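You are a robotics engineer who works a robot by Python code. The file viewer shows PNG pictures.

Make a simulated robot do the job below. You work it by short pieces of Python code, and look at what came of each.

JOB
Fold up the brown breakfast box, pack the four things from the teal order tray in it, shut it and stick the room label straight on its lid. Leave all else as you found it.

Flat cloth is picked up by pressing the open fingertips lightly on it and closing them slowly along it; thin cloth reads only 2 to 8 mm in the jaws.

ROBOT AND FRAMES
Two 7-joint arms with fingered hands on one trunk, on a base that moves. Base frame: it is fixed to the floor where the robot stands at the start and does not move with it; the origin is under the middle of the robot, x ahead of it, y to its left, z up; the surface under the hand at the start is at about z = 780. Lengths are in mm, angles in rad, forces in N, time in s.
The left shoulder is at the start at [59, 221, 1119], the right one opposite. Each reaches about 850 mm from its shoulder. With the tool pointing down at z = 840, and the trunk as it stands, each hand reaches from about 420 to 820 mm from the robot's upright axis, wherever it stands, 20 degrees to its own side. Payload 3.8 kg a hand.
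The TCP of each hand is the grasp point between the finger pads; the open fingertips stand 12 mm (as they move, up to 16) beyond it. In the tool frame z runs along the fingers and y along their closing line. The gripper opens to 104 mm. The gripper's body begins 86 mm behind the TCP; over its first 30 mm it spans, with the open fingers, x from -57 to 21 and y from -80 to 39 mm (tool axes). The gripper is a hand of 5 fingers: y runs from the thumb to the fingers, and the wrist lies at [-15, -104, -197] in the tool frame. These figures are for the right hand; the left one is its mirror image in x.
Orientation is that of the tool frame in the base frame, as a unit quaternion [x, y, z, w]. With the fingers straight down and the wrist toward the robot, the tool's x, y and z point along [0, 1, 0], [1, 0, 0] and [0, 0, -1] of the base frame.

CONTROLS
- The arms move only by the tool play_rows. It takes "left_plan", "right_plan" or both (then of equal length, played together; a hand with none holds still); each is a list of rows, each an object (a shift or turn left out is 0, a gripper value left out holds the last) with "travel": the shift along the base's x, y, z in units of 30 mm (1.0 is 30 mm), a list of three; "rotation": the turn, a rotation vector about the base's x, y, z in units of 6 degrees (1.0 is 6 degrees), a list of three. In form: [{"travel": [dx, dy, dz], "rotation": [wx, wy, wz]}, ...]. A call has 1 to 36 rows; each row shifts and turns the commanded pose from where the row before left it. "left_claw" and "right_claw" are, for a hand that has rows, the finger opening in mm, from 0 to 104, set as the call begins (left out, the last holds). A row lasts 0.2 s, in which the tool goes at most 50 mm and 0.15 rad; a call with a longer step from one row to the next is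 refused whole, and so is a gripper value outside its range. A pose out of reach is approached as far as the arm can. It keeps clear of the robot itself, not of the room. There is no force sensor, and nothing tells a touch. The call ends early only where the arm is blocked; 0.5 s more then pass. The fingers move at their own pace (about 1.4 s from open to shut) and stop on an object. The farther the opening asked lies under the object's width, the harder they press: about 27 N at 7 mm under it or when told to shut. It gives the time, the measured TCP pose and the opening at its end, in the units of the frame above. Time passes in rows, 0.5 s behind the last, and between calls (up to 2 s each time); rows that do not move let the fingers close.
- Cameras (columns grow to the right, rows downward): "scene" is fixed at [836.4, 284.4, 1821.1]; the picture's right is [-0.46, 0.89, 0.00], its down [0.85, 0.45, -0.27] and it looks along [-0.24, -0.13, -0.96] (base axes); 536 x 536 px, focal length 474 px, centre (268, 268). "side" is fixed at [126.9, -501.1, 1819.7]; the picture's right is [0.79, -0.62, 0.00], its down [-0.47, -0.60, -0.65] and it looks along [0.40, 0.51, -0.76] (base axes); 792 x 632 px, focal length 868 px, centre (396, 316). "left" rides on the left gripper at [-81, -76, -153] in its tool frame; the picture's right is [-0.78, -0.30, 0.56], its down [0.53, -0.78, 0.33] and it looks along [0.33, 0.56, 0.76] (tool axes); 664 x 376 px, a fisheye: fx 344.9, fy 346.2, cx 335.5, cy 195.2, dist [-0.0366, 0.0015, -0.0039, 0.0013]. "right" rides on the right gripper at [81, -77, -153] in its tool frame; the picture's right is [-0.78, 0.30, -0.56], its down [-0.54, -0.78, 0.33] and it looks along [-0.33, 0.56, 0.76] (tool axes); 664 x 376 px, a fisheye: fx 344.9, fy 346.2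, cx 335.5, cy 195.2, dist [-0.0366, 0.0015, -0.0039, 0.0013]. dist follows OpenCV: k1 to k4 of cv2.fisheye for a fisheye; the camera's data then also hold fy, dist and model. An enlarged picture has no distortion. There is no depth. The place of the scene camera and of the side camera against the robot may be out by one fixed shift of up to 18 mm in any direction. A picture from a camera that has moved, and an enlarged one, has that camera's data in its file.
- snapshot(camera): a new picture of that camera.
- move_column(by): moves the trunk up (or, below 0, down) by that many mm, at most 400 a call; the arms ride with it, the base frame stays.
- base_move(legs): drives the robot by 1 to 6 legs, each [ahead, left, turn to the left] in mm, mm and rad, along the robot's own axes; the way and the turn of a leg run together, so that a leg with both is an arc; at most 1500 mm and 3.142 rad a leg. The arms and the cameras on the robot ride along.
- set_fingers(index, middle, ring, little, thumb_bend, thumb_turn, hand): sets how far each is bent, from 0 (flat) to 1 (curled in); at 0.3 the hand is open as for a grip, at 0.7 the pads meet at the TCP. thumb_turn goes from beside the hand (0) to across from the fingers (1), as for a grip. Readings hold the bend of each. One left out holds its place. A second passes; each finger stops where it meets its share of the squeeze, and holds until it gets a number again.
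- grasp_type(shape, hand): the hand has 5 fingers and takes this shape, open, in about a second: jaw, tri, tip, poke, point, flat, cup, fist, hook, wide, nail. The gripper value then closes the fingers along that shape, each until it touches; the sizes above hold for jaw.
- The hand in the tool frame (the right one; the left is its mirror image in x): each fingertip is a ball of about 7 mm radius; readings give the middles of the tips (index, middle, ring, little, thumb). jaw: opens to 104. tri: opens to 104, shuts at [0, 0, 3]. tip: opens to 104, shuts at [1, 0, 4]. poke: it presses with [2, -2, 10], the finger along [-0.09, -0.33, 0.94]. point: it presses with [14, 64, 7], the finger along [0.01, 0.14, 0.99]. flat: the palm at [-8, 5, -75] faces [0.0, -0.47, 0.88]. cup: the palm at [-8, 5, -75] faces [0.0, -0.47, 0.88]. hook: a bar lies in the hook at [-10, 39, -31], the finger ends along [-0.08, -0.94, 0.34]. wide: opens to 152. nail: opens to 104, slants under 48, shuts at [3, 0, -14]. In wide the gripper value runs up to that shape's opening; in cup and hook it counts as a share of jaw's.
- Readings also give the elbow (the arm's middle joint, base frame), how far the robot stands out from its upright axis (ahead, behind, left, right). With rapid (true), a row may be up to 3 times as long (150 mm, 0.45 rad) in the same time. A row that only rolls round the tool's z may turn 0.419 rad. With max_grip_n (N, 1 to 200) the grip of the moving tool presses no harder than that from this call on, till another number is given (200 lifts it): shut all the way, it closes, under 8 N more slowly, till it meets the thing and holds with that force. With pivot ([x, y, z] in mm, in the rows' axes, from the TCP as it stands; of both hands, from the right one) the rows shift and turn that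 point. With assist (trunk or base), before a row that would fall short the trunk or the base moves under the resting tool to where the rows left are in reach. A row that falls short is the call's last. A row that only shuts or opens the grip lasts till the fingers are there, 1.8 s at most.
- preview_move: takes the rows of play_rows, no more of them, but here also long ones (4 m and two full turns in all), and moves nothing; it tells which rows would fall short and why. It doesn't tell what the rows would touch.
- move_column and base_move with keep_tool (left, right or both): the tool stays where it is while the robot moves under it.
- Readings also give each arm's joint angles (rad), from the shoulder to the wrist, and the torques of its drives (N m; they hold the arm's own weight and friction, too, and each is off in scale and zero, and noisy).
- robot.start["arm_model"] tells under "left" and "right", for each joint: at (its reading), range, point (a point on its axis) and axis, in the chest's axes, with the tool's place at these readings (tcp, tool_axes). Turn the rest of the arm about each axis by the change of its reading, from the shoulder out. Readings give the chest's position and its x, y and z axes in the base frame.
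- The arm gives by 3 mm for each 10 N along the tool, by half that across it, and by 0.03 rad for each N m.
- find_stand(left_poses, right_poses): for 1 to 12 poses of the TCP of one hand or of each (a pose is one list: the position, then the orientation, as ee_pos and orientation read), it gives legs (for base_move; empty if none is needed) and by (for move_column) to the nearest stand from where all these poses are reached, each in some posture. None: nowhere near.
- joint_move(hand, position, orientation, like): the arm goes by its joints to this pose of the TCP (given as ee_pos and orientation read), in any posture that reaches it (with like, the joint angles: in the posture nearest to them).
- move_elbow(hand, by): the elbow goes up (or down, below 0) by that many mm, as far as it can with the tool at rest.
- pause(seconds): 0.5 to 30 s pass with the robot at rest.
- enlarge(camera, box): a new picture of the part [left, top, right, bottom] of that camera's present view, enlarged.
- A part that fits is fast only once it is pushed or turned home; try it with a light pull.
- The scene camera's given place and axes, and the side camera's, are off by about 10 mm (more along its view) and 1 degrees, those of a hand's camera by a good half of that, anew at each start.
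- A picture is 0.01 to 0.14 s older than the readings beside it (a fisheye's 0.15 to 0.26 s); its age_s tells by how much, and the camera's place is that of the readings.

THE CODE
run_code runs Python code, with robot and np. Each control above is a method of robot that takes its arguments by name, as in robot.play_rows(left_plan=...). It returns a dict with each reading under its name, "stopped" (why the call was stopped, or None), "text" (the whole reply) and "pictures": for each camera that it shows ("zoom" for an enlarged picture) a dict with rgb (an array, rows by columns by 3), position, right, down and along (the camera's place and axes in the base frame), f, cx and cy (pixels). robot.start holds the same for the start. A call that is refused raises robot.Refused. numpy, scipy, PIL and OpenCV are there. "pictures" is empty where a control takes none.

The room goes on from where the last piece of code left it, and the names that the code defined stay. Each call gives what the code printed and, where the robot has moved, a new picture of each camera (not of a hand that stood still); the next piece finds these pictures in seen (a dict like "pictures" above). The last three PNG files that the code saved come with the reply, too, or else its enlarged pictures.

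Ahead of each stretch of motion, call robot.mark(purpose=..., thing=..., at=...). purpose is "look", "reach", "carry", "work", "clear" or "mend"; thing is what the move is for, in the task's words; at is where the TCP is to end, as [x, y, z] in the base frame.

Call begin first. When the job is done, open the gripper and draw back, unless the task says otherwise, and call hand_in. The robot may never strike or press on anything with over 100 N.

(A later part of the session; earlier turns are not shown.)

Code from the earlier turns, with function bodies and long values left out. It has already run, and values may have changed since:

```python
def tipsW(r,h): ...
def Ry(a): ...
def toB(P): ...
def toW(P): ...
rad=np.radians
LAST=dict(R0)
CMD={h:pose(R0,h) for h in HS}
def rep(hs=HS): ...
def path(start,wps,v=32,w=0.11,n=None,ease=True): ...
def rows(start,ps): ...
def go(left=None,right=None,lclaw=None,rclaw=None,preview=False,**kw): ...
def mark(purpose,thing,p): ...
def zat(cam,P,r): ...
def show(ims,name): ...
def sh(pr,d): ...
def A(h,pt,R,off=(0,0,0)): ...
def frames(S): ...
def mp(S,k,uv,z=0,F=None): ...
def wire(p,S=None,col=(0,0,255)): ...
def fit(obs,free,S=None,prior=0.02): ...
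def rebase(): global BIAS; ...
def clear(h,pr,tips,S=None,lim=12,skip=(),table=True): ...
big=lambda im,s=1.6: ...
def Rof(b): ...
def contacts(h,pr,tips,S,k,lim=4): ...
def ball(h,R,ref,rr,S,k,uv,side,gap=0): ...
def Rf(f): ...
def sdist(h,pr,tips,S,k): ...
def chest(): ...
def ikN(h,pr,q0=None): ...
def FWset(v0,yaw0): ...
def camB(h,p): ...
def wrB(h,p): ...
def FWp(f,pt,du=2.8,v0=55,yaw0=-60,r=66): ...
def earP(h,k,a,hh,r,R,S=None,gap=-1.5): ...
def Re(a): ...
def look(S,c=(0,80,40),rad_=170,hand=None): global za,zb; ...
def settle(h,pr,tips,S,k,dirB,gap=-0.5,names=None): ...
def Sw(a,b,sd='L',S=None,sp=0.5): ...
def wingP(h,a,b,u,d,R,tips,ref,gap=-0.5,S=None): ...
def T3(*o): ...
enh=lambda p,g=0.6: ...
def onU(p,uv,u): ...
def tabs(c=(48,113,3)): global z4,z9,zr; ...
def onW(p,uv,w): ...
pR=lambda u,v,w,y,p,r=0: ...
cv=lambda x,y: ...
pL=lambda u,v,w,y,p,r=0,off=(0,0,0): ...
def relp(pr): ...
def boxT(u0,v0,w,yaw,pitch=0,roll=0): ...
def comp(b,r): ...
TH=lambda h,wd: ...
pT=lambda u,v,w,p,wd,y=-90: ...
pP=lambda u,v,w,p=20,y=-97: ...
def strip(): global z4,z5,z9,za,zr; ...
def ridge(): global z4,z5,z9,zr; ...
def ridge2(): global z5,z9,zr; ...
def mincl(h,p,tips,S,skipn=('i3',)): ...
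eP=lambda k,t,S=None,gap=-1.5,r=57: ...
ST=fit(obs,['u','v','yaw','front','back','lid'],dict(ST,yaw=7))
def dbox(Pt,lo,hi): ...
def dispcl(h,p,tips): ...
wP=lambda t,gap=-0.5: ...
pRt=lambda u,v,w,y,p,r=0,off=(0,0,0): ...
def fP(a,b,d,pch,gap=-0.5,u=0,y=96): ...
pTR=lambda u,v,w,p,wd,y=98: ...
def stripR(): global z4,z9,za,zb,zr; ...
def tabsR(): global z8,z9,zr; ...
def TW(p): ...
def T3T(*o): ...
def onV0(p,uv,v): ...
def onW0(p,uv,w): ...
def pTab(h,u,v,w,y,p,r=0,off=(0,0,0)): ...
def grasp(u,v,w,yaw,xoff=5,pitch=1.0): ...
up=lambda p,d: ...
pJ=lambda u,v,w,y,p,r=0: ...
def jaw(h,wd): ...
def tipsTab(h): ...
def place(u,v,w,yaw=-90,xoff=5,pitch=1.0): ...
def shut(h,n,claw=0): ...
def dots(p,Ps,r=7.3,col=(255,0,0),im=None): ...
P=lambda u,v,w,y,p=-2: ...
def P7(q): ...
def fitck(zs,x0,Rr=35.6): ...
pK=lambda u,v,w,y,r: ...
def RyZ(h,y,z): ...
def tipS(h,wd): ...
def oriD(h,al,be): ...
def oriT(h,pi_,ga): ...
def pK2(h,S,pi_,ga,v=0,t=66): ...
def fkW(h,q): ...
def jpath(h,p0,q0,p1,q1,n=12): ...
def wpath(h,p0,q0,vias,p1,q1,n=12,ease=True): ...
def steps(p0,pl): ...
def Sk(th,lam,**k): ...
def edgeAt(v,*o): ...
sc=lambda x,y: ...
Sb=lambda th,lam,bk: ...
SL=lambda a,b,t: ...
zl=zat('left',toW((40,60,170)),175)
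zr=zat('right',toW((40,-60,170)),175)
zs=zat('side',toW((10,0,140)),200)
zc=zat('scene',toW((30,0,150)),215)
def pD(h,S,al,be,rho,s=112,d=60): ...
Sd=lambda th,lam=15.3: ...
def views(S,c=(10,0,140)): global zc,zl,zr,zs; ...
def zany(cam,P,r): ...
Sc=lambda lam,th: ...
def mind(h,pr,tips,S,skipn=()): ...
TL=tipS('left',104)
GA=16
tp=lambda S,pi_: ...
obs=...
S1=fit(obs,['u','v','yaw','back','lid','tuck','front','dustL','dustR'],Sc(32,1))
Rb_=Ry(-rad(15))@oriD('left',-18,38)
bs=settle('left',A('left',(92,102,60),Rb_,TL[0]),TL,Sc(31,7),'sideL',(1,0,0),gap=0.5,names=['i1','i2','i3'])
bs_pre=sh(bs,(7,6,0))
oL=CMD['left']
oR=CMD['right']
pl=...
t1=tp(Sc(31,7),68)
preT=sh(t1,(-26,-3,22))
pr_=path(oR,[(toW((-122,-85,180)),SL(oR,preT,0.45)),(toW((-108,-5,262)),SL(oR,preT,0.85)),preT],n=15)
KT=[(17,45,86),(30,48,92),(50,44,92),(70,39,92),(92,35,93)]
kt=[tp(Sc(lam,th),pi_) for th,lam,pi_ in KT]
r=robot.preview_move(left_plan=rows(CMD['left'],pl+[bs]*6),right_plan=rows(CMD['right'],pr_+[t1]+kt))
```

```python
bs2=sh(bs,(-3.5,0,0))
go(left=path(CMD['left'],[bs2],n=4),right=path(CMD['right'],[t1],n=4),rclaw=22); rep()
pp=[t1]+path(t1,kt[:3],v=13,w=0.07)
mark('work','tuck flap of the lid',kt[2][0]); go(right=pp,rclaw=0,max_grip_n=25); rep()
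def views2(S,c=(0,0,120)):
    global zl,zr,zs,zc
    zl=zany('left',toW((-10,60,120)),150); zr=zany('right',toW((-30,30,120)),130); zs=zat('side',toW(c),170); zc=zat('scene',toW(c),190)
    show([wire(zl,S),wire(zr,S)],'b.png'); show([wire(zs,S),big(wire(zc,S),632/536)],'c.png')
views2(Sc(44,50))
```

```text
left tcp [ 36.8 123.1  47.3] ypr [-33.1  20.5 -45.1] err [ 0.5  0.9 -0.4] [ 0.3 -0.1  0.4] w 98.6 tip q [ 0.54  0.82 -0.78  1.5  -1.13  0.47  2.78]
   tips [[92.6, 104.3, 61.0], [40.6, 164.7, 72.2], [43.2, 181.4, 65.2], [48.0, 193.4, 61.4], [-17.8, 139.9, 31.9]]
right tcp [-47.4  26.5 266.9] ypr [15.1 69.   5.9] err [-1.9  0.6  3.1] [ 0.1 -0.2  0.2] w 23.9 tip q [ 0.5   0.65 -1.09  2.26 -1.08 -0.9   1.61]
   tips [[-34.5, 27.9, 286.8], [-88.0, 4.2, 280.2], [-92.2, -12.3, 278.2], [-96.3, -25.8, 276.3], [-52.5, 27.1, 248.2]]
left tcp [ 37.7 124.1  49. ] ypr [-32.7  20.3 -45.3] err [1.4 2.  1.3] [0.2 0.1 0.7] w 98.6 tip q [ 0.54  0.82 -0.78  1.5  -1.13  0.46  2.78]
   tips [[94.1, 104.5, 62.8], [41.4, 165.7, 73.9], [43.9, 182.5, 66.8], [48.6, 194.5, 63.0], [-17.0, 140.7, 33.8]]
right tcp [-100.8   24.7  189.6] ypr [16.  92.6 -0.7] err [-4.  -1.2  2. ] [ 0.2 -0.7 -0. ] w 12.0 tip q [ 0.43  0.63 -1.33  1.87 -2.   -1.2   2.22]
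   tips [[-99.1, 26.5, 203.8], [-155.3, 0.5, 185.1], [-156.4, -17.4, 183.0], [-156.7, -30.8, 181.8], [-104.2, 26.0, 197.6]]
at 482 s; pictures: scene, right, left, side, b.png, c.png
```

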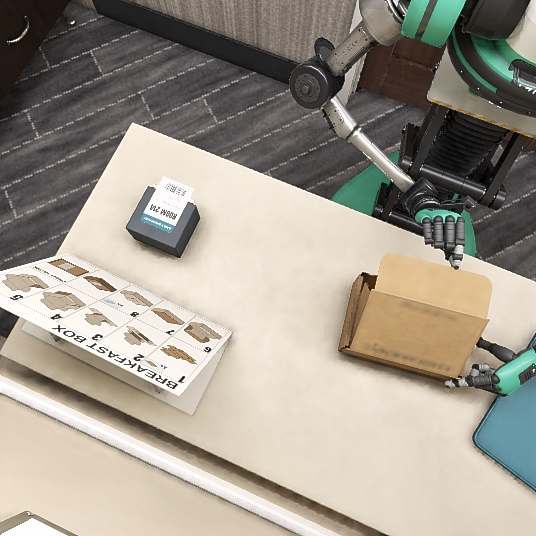

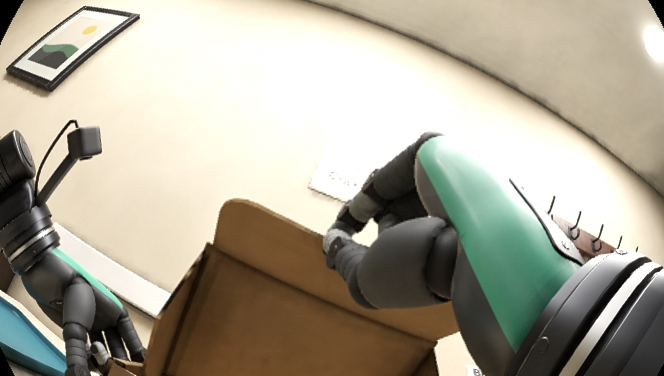

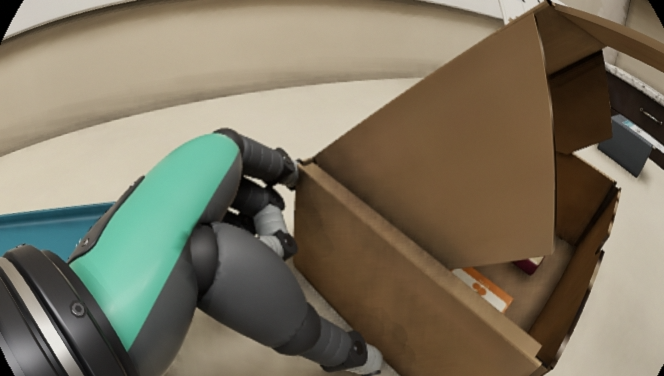

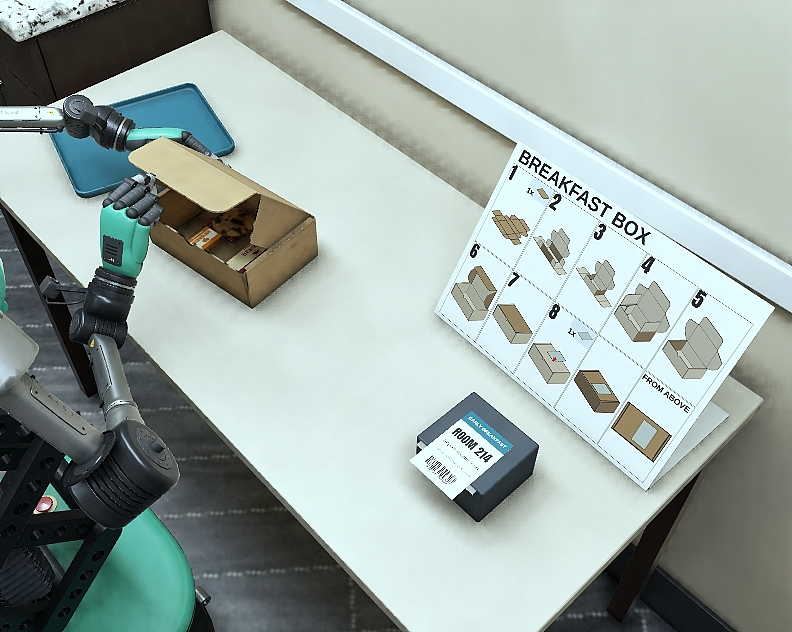

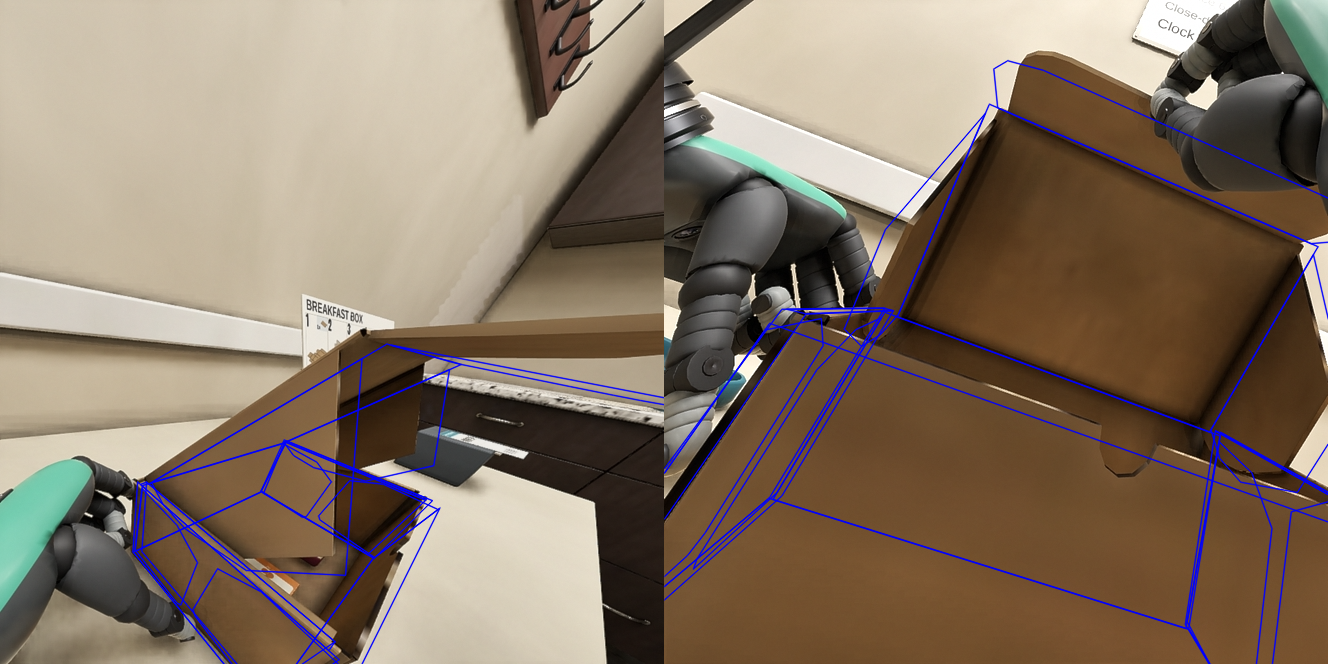

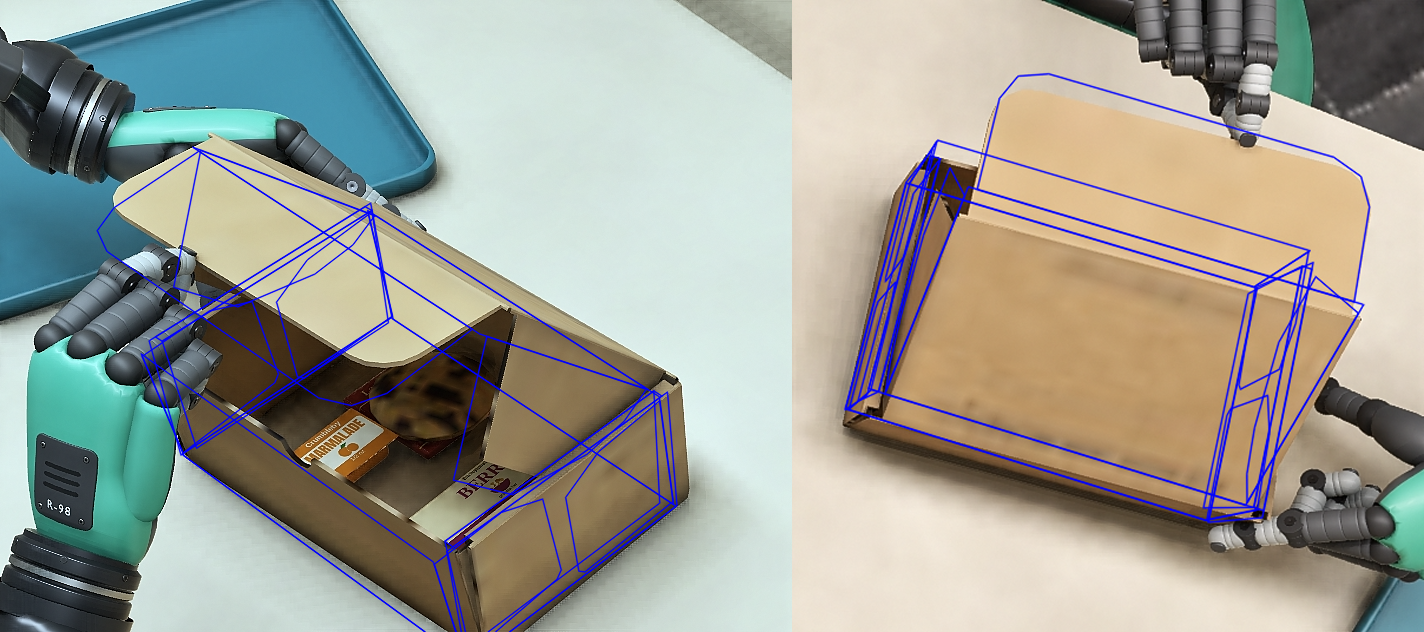

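```python
tw=tipsW(LAST,'right'); print(LAST['text'][:700])
a=zat('right',tw[4],35); b=zat('scene',tw[0],40); c=zat('side',tw[0],40)
show([a],'a.png'); show([big(b['rgb'],632/536),c],'b.png')
```

```text
time_s: 478.2
left_ee_pos: [599.5, 596.7, 829.0]
left_orientation: [0.717, 0.562, -0.224, 0.346]
left_gripper_width: 98.6
left_shape: tip
left_bend: [0.27, 0.93, 0.95, 0.96, 0.34, 0.97]
left_fingertips: [[0.0, 61.3, 1.8], [8.4, -2.9, -47.8], [24.3, -7.3, -55.8], [35.9, -7.5, -62.6], [-0.2, -59.1, 1.3]]
left_joint angles: [0.539, 0.819, -0.778, 1.499, -1.134, 0.464, 2.784]
left_joint torques: [10.17, 2.8, 4.13, 6.62, 0.62, 1.13, -0.13]
left_elbow: [185.6, 860.2, 1004.8]
right_ee_pos: [481.1, 474.1, 969.6]
right_orientation: [0.361, 0.589, 0.612, 0.385]
right_gripper_width: 12.0
right_shape: tip
right_bend: [0.65, 1.0, 1.0, 1.0, 0.79, 1.0]
right_fingertips: [[1.1, 14.1, 2.8], [-8.2, -1.9, -59.
at 485 s; pictures: a.png, b.png
```

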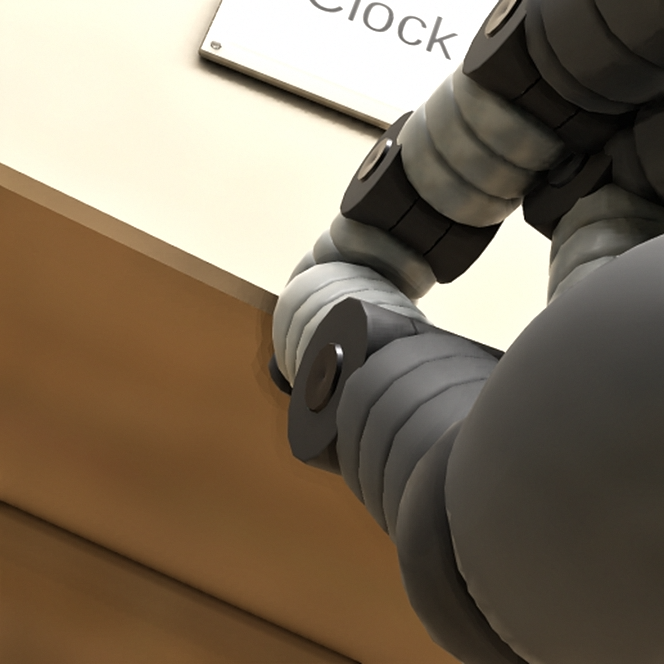

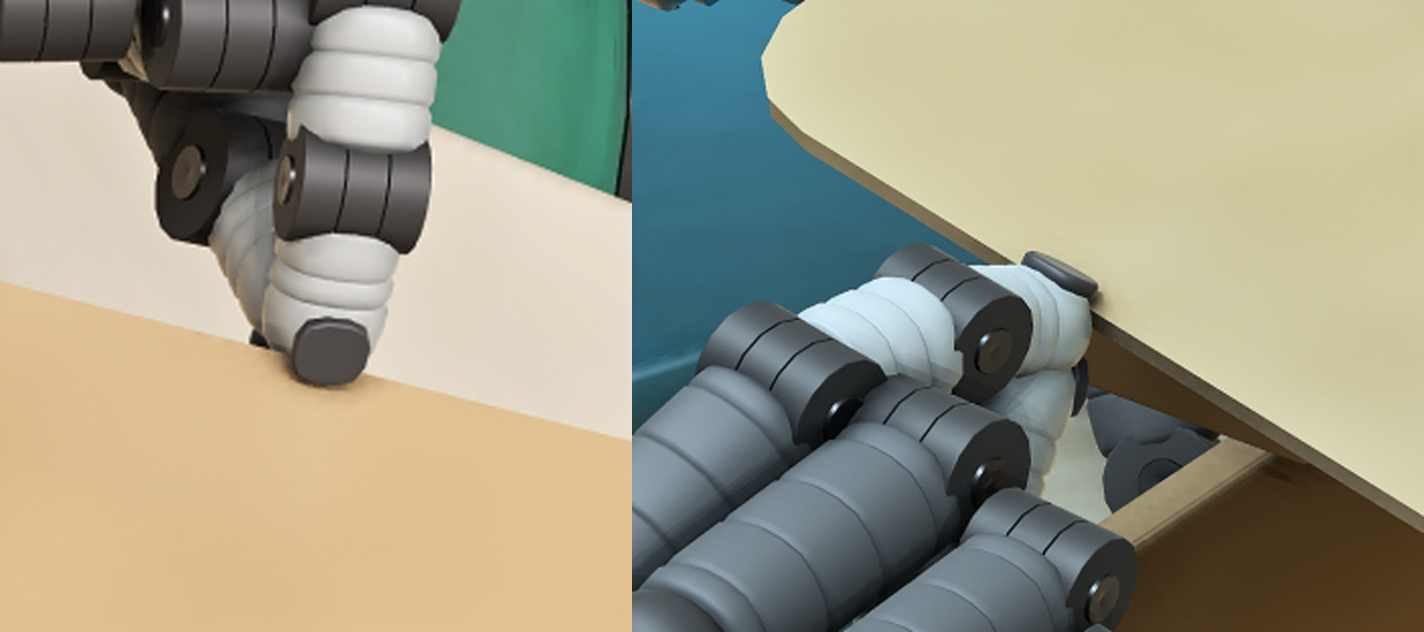

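```python
obs=[(zs,(509,309),'lid',(311,-108)),(zs,(211,133),'lid',(311,108)),(zs,(690,496),'bot',(78,-118)),(zs,(183,455),'bot',(-78,118)),(zs,(681,379),'sideR',(78.2,-203)),(zs,(484,462),'dustR',(278,-182)),(zs,(459,553),'front',(-159.8,-116)),
(zc,sc(961,213),'lid',(311,-108)),(zc,sc(1361,319),'lid',(311,108)),(zc,sc(842,426),'bot',(78,-118)),(zc,sc(925,156),'front',(-159.8,-116)),(zc,sc(1267,519),'sideL',(78.2,203)),
(zl,(363,330),'lid',(311,108)),(zl,(335,555),'dustL',(278,182)),(zl,(418,503),'front',(-159.8,-116)),(zl,(133,482),'sideL',(78.2,203)),(zl,(417,454),'dustR',(278,-182))]
S1=fit(obs,['u','v','yaw','back','lid','front'],dict(Sc(38,45),u=6,yaw=2))
E=edgeAt(26,(zs,(125,222),(345,353)),(zc,sc(1040,89),sc(1325,162)),(zr,(400,58),(485,96))); print('edge',E, toB(tipsW(LAST,'right')[0]).round(1))
ths=np.arange(20,70,0.5); S1['tuck']=float(ths[np.argmin([np.linalg.norm((mp(dict(S1,tuck=t),'tuck',(388.5,26))-E)[[0,2]]) for t in ths])]); print(S1['tuck'],mp(S1,'tuck',(388.5,26)).round(1))
show([wire(zs,S1),big(wire(zc,S1),632/536)],'c.png')
```

```text
{'u': 6.1, 'v': -0.9, 'yaw': 2.4, 'back': 89.6, 'lid': 42.7, 'front': 85.5} err [1.2 2.1 2.4 2.5 1.5 2.1 0.9 2.1 1.  1.2 0.6 1.2 0.8 0.7 5.1 1.  1.2]
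edge [-95.3  26.  203.2] [-99.1  26.5 203.8]
42.0 [-94.9  20.9 202.9]
at 485 s; pictures: c.png
```

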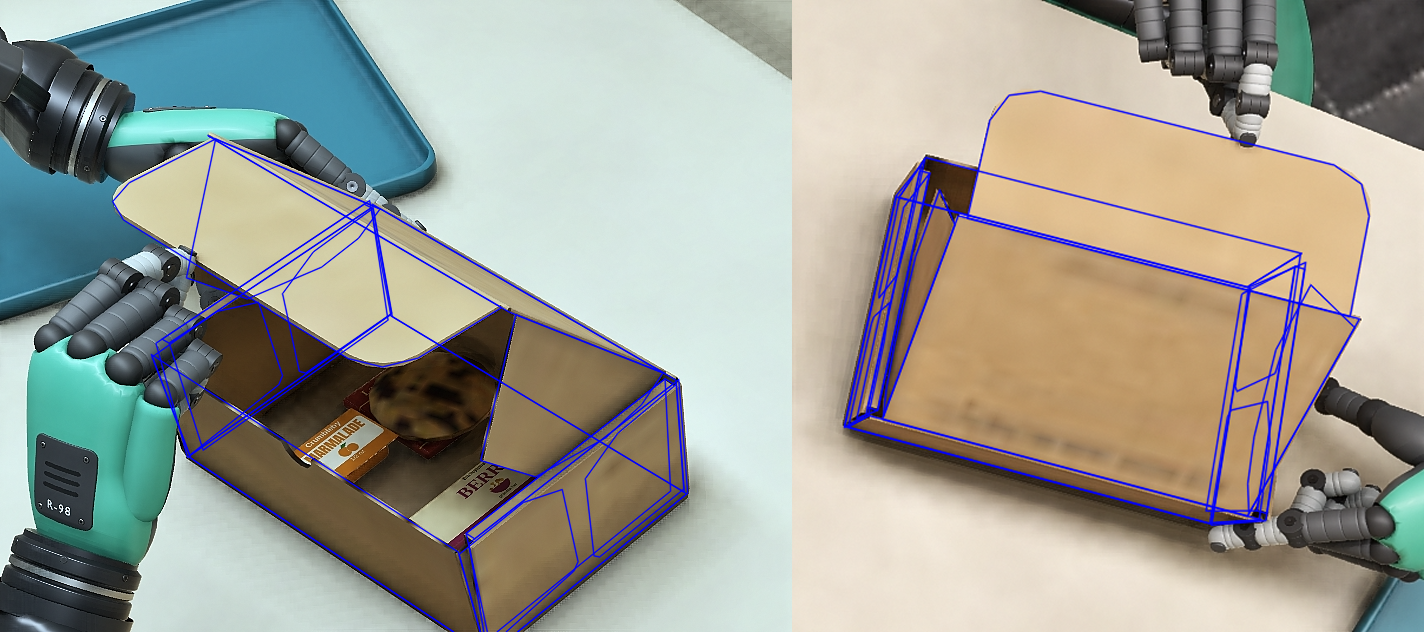

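```python
ST.update(S1); rebase()
IT=np.array(LAST['right_fingertips'][0]); c0=toB(CMD['right'][0]+CMD['right'][1]@IT); a0=toB(tipsW(LAST,'right')[0]); E0=mp(ST,'tuck',(388.5,a0[1])); print(c0.round(1),a0.round(1),E0.round(1))
ke=[]
for th,lam,pi_,du,dw in [(60,42,91,0,0.5),(80,41,88,-0.5,2),(97,41,84,-1,4)]:
    Ei=mp(Sc(lam,th),'tuck',(388.5,a0[1])); ke.append(A('right',c0+(Ei-E0)+[du,1.5,dw],oriT('right',pi_,GA),IT))
    T_=np.array(LAST['right_fingertips']); print(th,Ei.round(0),clear('right',ke[-1],T_,Sc(lam,th),lim=14),ikN('right',ke[-1]))
pp=path(CMD['right'],ke,v=11,w=0.07)
r=robot.preview_move(right_plan=rows(CMD['right'],pp)); print(len(pp),r['text'][:30])
if 'every row' in r['text']:
    mark('work','tuck flap of the lid',ke[-1][0]); go(right=pp); rep(); print(LAST['time_s'])
    views2(Sc(41,95))
```

```text
[-99.7  32.9 201.8] [-103.9   31.8  203.8] [-100.    31.8  202.9]
60 [-98.  32. 180.] {'tuck:i3': -7, 'tuck:t3': 0, 'tuck:i2': 6} (array([ 0.53,  0.63, -1.45,  1.8 , -1.94, -1.26,  2.27]), np.float64(0.0), np.float64(0.0), array([-423., -307.,  181.]))
80 [-87.  32. 158.] {'tuck:i3': -7, 'tuck:t3': -1, 'tuck:i2': 7, 'table:wrist': 10} (array([ 0.52,  0.61, -1.45,  1.74, -1.91, -1.24,  2.3 ]), np.float64(0.0), np.float64(0.0), array([-422., -302.,  178.]))
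97 [-72.  32. 140.] {'tuck:i3': -6, 'tuck:t3': -2, 'table:wrist': 4, 'tuck:i2': 9} (array([ 0.52,  0.59, -1.43,  1.72, -1.85, -1.19,  2.31]), np.float64(0.0), np.float64(0.0), array([-421., -299.,  176.]))
9 every row is in reach
right fi
left tcp [ 35.5 123.   48.9] ypr [-35.6  20.6 -45.3] err [0.2 1.3 1.2] [ 0.  -0.1  0.3] w 98.6 tip q [ 0.54  0.82 -0.77  1.5  -1.13  0.47  2.78]
   tips [[89.2, 100.4, 63.6], [41.2, 164.5, 73.7], [44.5, 181.0, 66.5], [49.8, 192.8, 62.7], [-18.3, 142.2, 33.6]]
right tcp [-78.8  33.  129.4] ypr [15.9 84.6  1.3] err [-2.1  0.5  0.4] [-0.1 -0.5  0. ] w 11.8 tip q [ 0.44  0.58 -1.34  1.72 -1.93 -1.14  2.33]
   tips [[-75.1, 34.9, 143.2], [-124.5, 11.9, 129.3], [-128.4, -7.6, 127.7], [-130.8, -19.7, 127.1], [-78.6, 34.7, 127.9]]
489.6
at 493 s; pictures: scene, right, side, b.png, c.png
```

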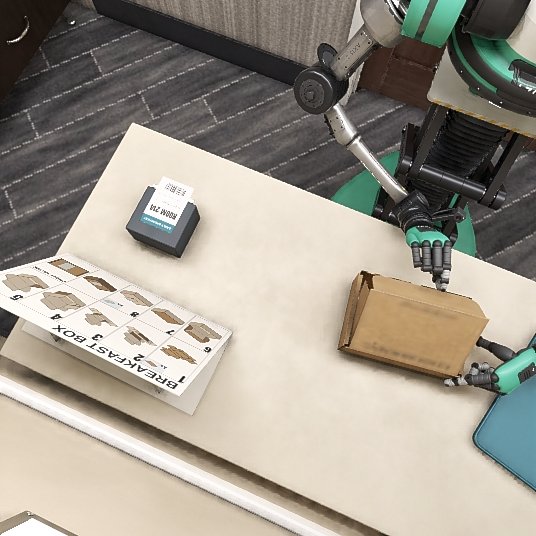

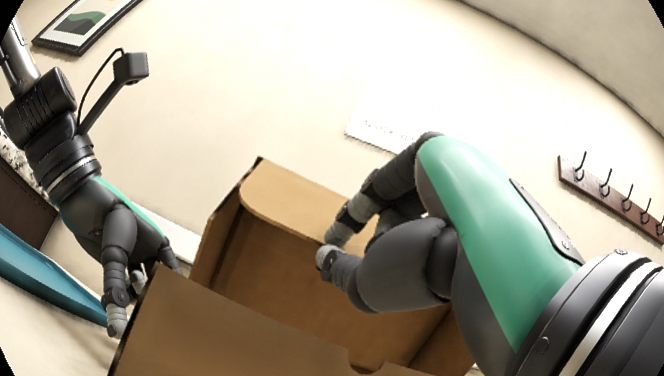

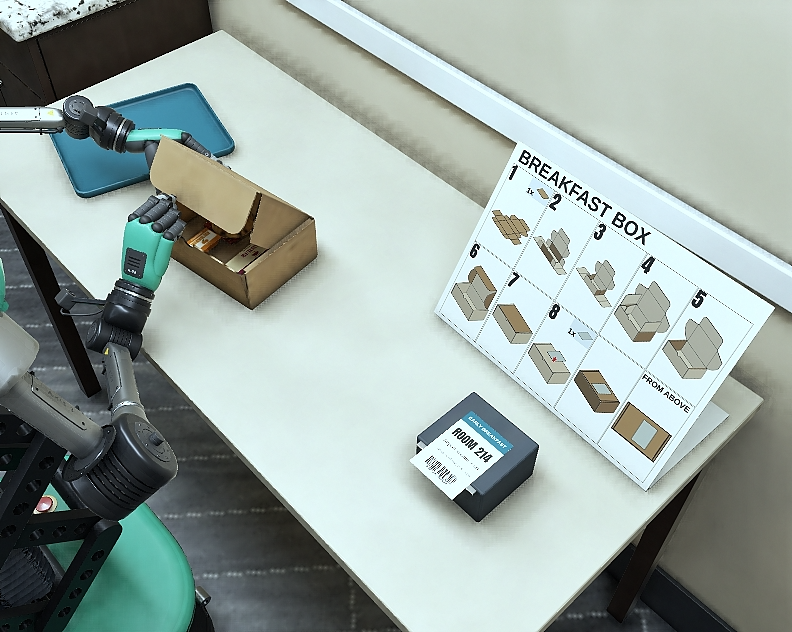

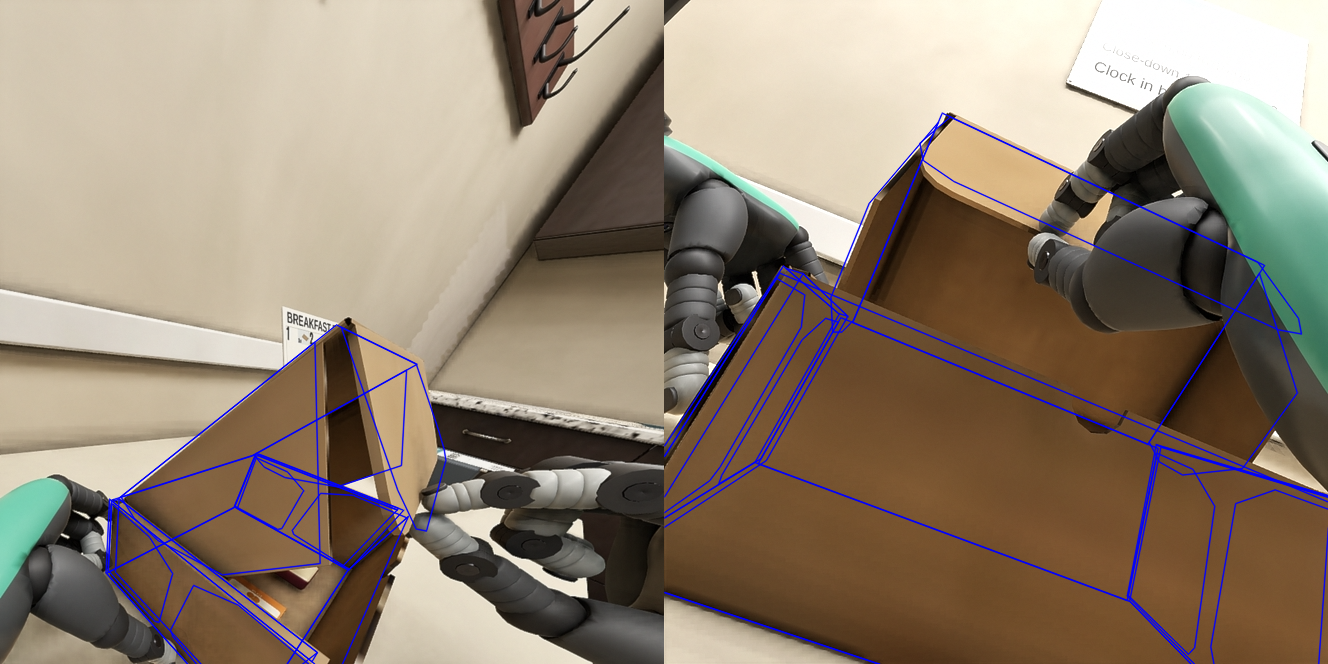

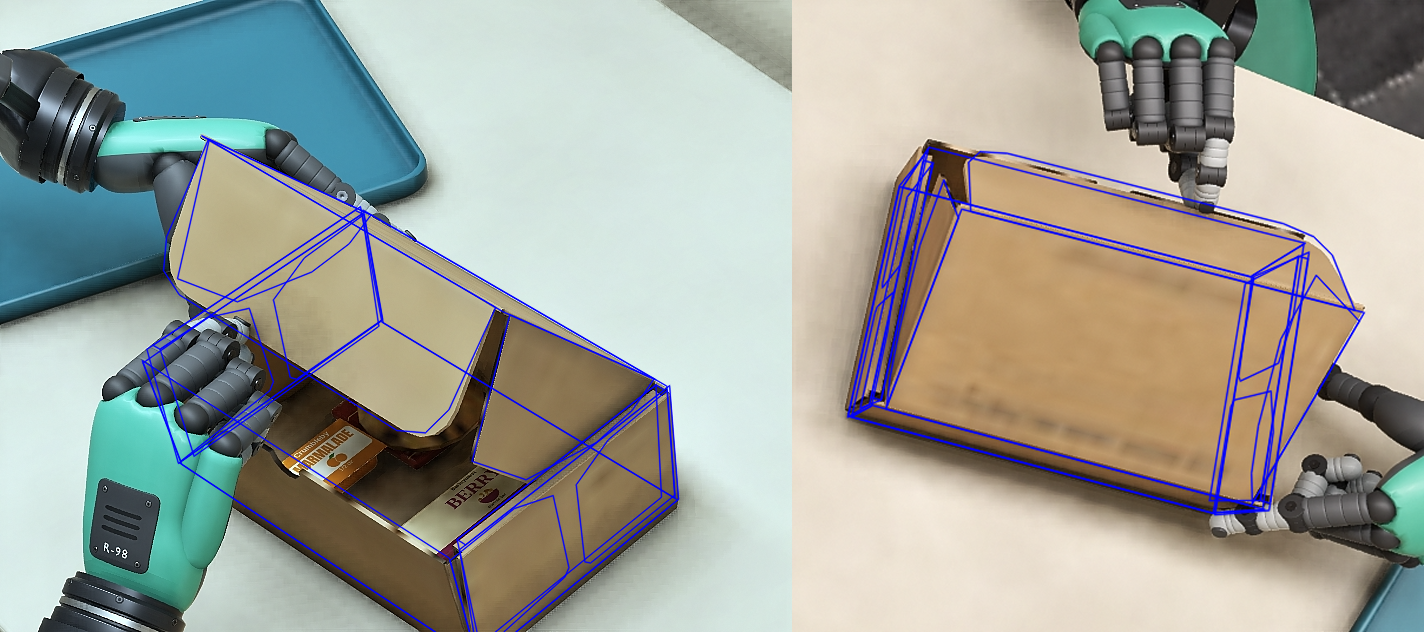

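```python
T60=tipS('right',60); TH=T60[4]; IX=T60[0]; VV=30; G2=10
def pth(lam,th,t,pi_,gap=0): return ball('right',oriT('right',pi_,G2),TH,7.6,Sc(lam,th),'tuck',(311+t,VV),-1,gap)
for k_ in [(33,66,55,22,6),(38,82,54,22,0),(46,95,53,22,0),(53,101,52,22,0),(58,102,52,23,0)]:
    pr=pth(*k_); print(k_,toB(pr[0]+pr[1]@TH).round(0),toB(pr[0]+pr[1]@IX).round(0),clear('right',pr,T60,Sc(k_[0],k_[1]),lim=12),ikN('right',pr)[:3],mp(Sc(k_[0],k_[1]),'tuck',(388.5,0)).round(0))
IT=np.array(LAST['right_fingertips'][0]); c1=toB(CMD['right'][0]+CMD['right'][1]@IT); E1=mp(Sc(41,97.5),'tuck',(388.5,33)); print(c1,E1)
gb=[A('right',c1+(mp(Sc(lam,th),'tuck',(388.5,33))-E1)+[du,0,dw],oriT('right',pi_,GA),IT) for lam,th,pi_,du,dw in [(38,84,80,-1,0),(34,68,72,-3,0)]]
p1=path(CMD['right'],gb,n=5)
preP=pth(33,66,55,24,10)
mid=A('right',toB(gb[-1][0])+[-14,0,38],oriT('right',56,14),(0,0,0))
p2=path(p1[-1],[sh(gb[-1],(-12,0,14)),mid,preP],v=30,w=0.125)
for i,q_ in enumerate(p2): print(toB(q_[0]).round(0),clear('right',q_,tipS('right',min(60,10+15*(i+1))),Sc(33,66),lim=14),clear('right',q_,tipS('right',min(60,10+15*(i+1))),Sc(31,60),lim=8))
r=robot.preview_move(right_plan=rows(CMD['right'],p1+p2+[pth(58,102,52,23)])); print(len(p2),r['text'][:30])
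```

```text
(33, 66, 55, 22, 6) [-60.  30. 216.] [  8.  30. 243.] {'tuck:t3': 6} (array([ 0.89,  0.49, -0.97,  2.18,  0.2 , -1.42,  1.08]), np.float64(0.0), np.float64(0.0)) [-80.   0. 198.]
(38, 82, 54, 22, 0) [-65.  30. 183.] [  3.  30. 210.] {'tuck:t3': 0, 'lid:i3': 10, 'tuck:i3': 11} (array([ 0.8 ,  0.5 , -0.99,  2.18,  0.12, -1.36,  1.09]), np.float64(0.0), np.float64(0.0)) [-81.   0. 164.]
(46, 95, 53, 22, 0) [-70.  30. 153.] [ -2.  30. 180.] {'tuck:t3': 0, 'lid:i3': 5, 'lid:r1': 6, 'lid:m2': 6, 'tuck:r1': 6, 'tuck:m2': 6, 'lid:r2': 7, 'tuck:r2': 7, 'lid:l1': 10, 'tuck:l1': 10, 'lid:l2': 11, 'lid:m3': 11, 'lid:m1': 11, 'tuck:l2': 11, 'tuck:m3': 11, 'tuck:m1': 11} (array([ 0.72,  0.52, -1.01,  2.16,  0.04, -1.29,  1.1 ]), np.float64(0.0), np.float64(0.0)) [-79.   0. 128.]
(53, 101, 52, 22, 0) [-72.  30. 132.] [ -4.  30. 159.] {'lid:m2': -4, 'tuck:m2': -4, 'lid:r2': -1, 'tuck:r2': -1, 'lid:m3': 0, 'tuck:m3': 0, 'tuck:t3': 0, 'lid:l1': 1, 'tuck:l1': 1, 'lid:l2': 2, 'lid:i3': 2, 'tuck:l2': 2, 'lid:r1': 3, 'tuck:r1': 3, 'lid:r3': 10, 'tuck:r3': 10, 'lid:m1': 11} (array([ 0.68,  0.53, -1.02,  2.14, -0.01, -1.25,  1.12]), np.float64(0.0), np.float64(0.0)) [-76.   0. 105.]
(58, 102, 52, 23, 0) [-75.  30. 118.] [ -7.  30. 146.] {'lid:m2': -7, 'tuck:m2': -7, 'lid:m3': -5, 'tuck:m3': -5, 'lid:r2': -4, 'tuck:r2': -4, 'lid:l2': -1, 'lid:l1': -1, 'lid:i3': -1, 'tuck:l2': -1, 'tuck:l1': -1, 'tuck:t3': 0, 'lid:r1': 3, 'lid:r3': 5, 'tuck:r3': 5, 'tuck:r1': 5, 'lid:l3': 9, 'tuck:l3': 9, 'lid:m1': 10, 'lid:i2': 12} (array([ 0.64,  0.53, -1.03,  2.14, -0.07, -1.21,  1.13]), np.float64(0.0), np.float64(0.0)) [-76.   0.  91.]
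[-72.85  34.36 142.76] [-71.66  33.   139.46]
[-97.  33. 188.] {'tuck:i3': 3} {'tuck:i3': 5}
[-105.   33.  199.] {} {}
[-106.   33.  210.] {} {}
[-106.   33.  218.] {} {}
[-106.   32.  223.] {} {}
[-99.  32. 228.] {} {}
[-87.  32. 232.] {} {}
[-70.  31. 235.] {'tuck:t3': 14} {}
[-50.  30. 237.] {'tuck:t3': 9} {'tuck:t3': -3}
[-34.  29. 238.] {'tuck:t3': 10} {'tuck:t3': -2}
[-28.  29. 238.] {'tuck:t3': 10} {'tuck:t3': -1}
11 every row is in reach
right fi
at 495 s; pictures: scene, side
```

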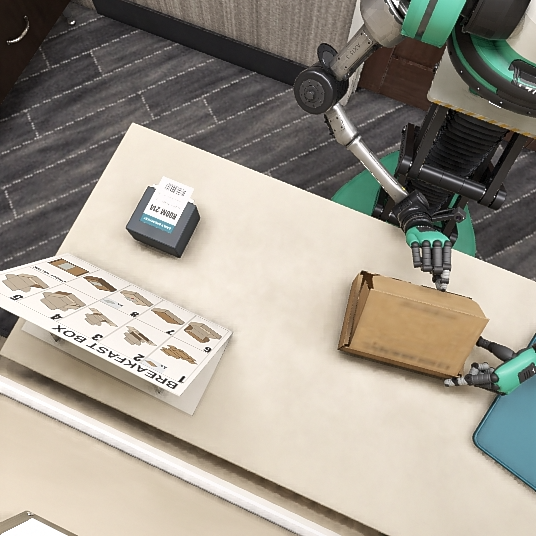

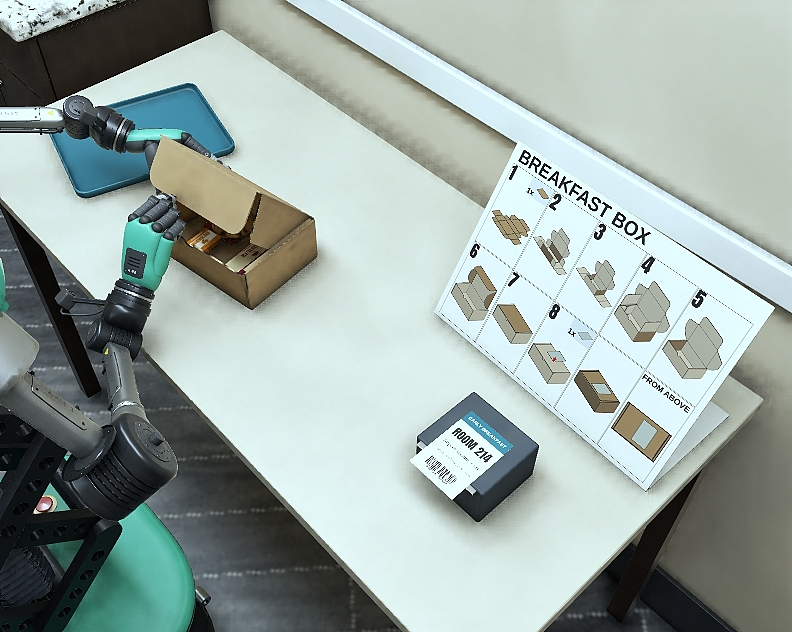

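```python
def two(lam,th,t,wd,ga,vv=30,gi=0,gt=0):
    "thumb on the tuck's face at t, pitch such that the index touches the lid"
    T_=tipS('right',wd); best=None
    for pi_ in np.arange(-15,70,0.5):
        pr=ball('right',oriT('right',pi_,ga),T_[4],7.6,Sc(lam,th),'tuck',(311+t,vv),-1,gt)
        R,t_=frames(Sc(lam,th))['lid']; Q=(toB(pr[0]+pr[1]@T_[0])-t_)@R; e=abs(-Q[2]-8.1-gi)
        if Q[0]<305 and (best is None or e<best[0]): best=(e,pi_,pr,Q[0]-161)
    return best
for wd in (40,46,52):
    for ga in (0,-8,8):
        e,pi_,pr,s_=two(58,102,52,wd,ga); print(wd,ga,round(e,1),pi_,round(s_),clear('right',pr,tipS('right',wd),Sc(58,102),lim=9),ikN('right',pr)[1:3])
```

```text
40 0 7.2 54.5 144 {'lid:i3': -7, 'tuck:i3': -4, 'tuck:t3': 0, 'lid:i2': 2, 'tuck:i2': 2} (np.float64(0.0), np.float64(0.0))
40 -8 7.2 54.5 144 {'lid:i3': -7, 'tuck:i3': -4, 'tuck:t3': 0, 'lid:i2': 2, 'tuck:i2': 2} (np.float64(0.0), np.float64(0.0))
40 8 7.2 54.5 144 {'lid:i3': -7, 'tuck:i3': -4, 'tuck:t3': 0, 'lid:i2': 2, 'tuck:i2': 2} (np.float64(0.0), np.float64(0.0))
46 0 1.3 55.0 144 {'lid:i3': -1, 'tuck:t3': 0, 'tuck:i3': 1, 'lid:i2': 8, 'tuck:i2': 8} (np.float64(0.0), np.float64(0.0))
46 -8 1.3 55.0 144 {'lid:i3': -1, 'tuck:t3': 0, 'tuck:i3': 1, 'lid:i2': 7, 'tuck:i2': 7} (np.float64(0.0), np.float64(0.0))
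46 8 1.3 55.0 144 {'lid:i3': -1, 'tuck:t3': 0, 'tuck:i3': 1, 'lid:i2': 8, 'tuck:i2': 8} (np.float64(0.0), np.float64(0.0))
52 0 0.0 36.5 123 {'lid:i3': 0, 'tuck:t3': 0, 'lid:m2': 5, 'tuck:m2': 5, 'lid:r1': 8, 'tuck:r1': 8, 'lid:r2': 9, 'lid:m1': 9, 'tuck:r2': 9, 'tuck:m1': 9} (np.float64(0.0), np.float64(0.0))
52 -8 0.0 36.5 123 {'lid:i3': 0, 'tuck:t3': 0, 'lid:m2': 6, 'tuck:m2': 6} (np.float64(0.0), np.float64(0.0))
52 8 0.0 36.5 123 {'lid:i3': 0, 'tuck:t3': 0, 'lid:r1': 3, 'lid:m2': 3, 'tuck:r1': 3, 'tuck:m2': 3, 'lid:r2': 4, 'tuck:r2': 4, 'lid:m1': 8, 'tuck:m1': 8, 'lid:l1': 9, 'tuck:l1': 9} (np.float64(0.0), np.float64(0.0))
at 495 s; pictures: none, as the robot has not moved
```

```python
WD=52; T52=tipS('right',WD); TH=T52[4]; IX=T52[0]; G2=0
preP=pth(33,66,54,36,17)
mid=A('right',toB(gb[-1][0])+[-13,0,44],oriT('right',56,8),(0,0,0))
p2=path(p1[-1],[sh(gb[-1],(-12,0,16)),mid,preP],v=30,w=0.125)
print([clear('right',q_,tipS('right',min(WD,10+15*(i+1))),Sc(31,60),lim=8) for i,q_ in enumerate(p2)])
r=robot.preview_move(right_plan=rows(CMD['right'],p1+p2+[pth(58,102,52,36.5)])); print(len(p2),r['text'][:30])
if 'every row' in r['text']:
    mark('mend','tuck flap of the lid',preP[0]); go(right=p1); go(right=p2,rclaw=WD,max_grip_n=200); rep()
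    views2(Sc(33,66))
```

```text
[{'tuck:i3': 5}, {}, {}, {}, {}, {}, {'tuck:t3': 7}, {'tuck:t3': 4}, {'tuck:t3': 6}]
9 every row is in reach
right fi
left tcp [ 35.2 121.5  47.5] ypr [-36.   20.6 -45.2] err [ 0.  -0.2 -0.2] [ 0.1 -0.1 -0. ] w 90.9 tip q [ 0.54  0.82 -0.78  1.5  -1.13  0.47  2.77]
   tips [[88.1, 99.0, 61.2], [41.1, 162.9, 72.3], [44.6, 179.5, 65.2], [49.9, 191.2, 61.4], [-18.4, 141.0, 32.1]]
right tcp [-37.6  30.  248.4] ypr [-0.1 36.1 -0. ] err [-1.7  0.5 -0.4] [ 0.  -0.1 -0.1] w 49.5 tip q [ 0.62  0.31 -0.93  2.25 -0.34 -1.44  0.86]
   tips [[-8.2, 30.0, 264.9], [-69.2, 21.1, 284.4], [-75.3, 4.3, 288.5], [-80.7, -6.6, 293.0], [-63.2, 30.4, 226.1]]
at 505 s; pictures: scene, right, left, side, b.png, c.png
```

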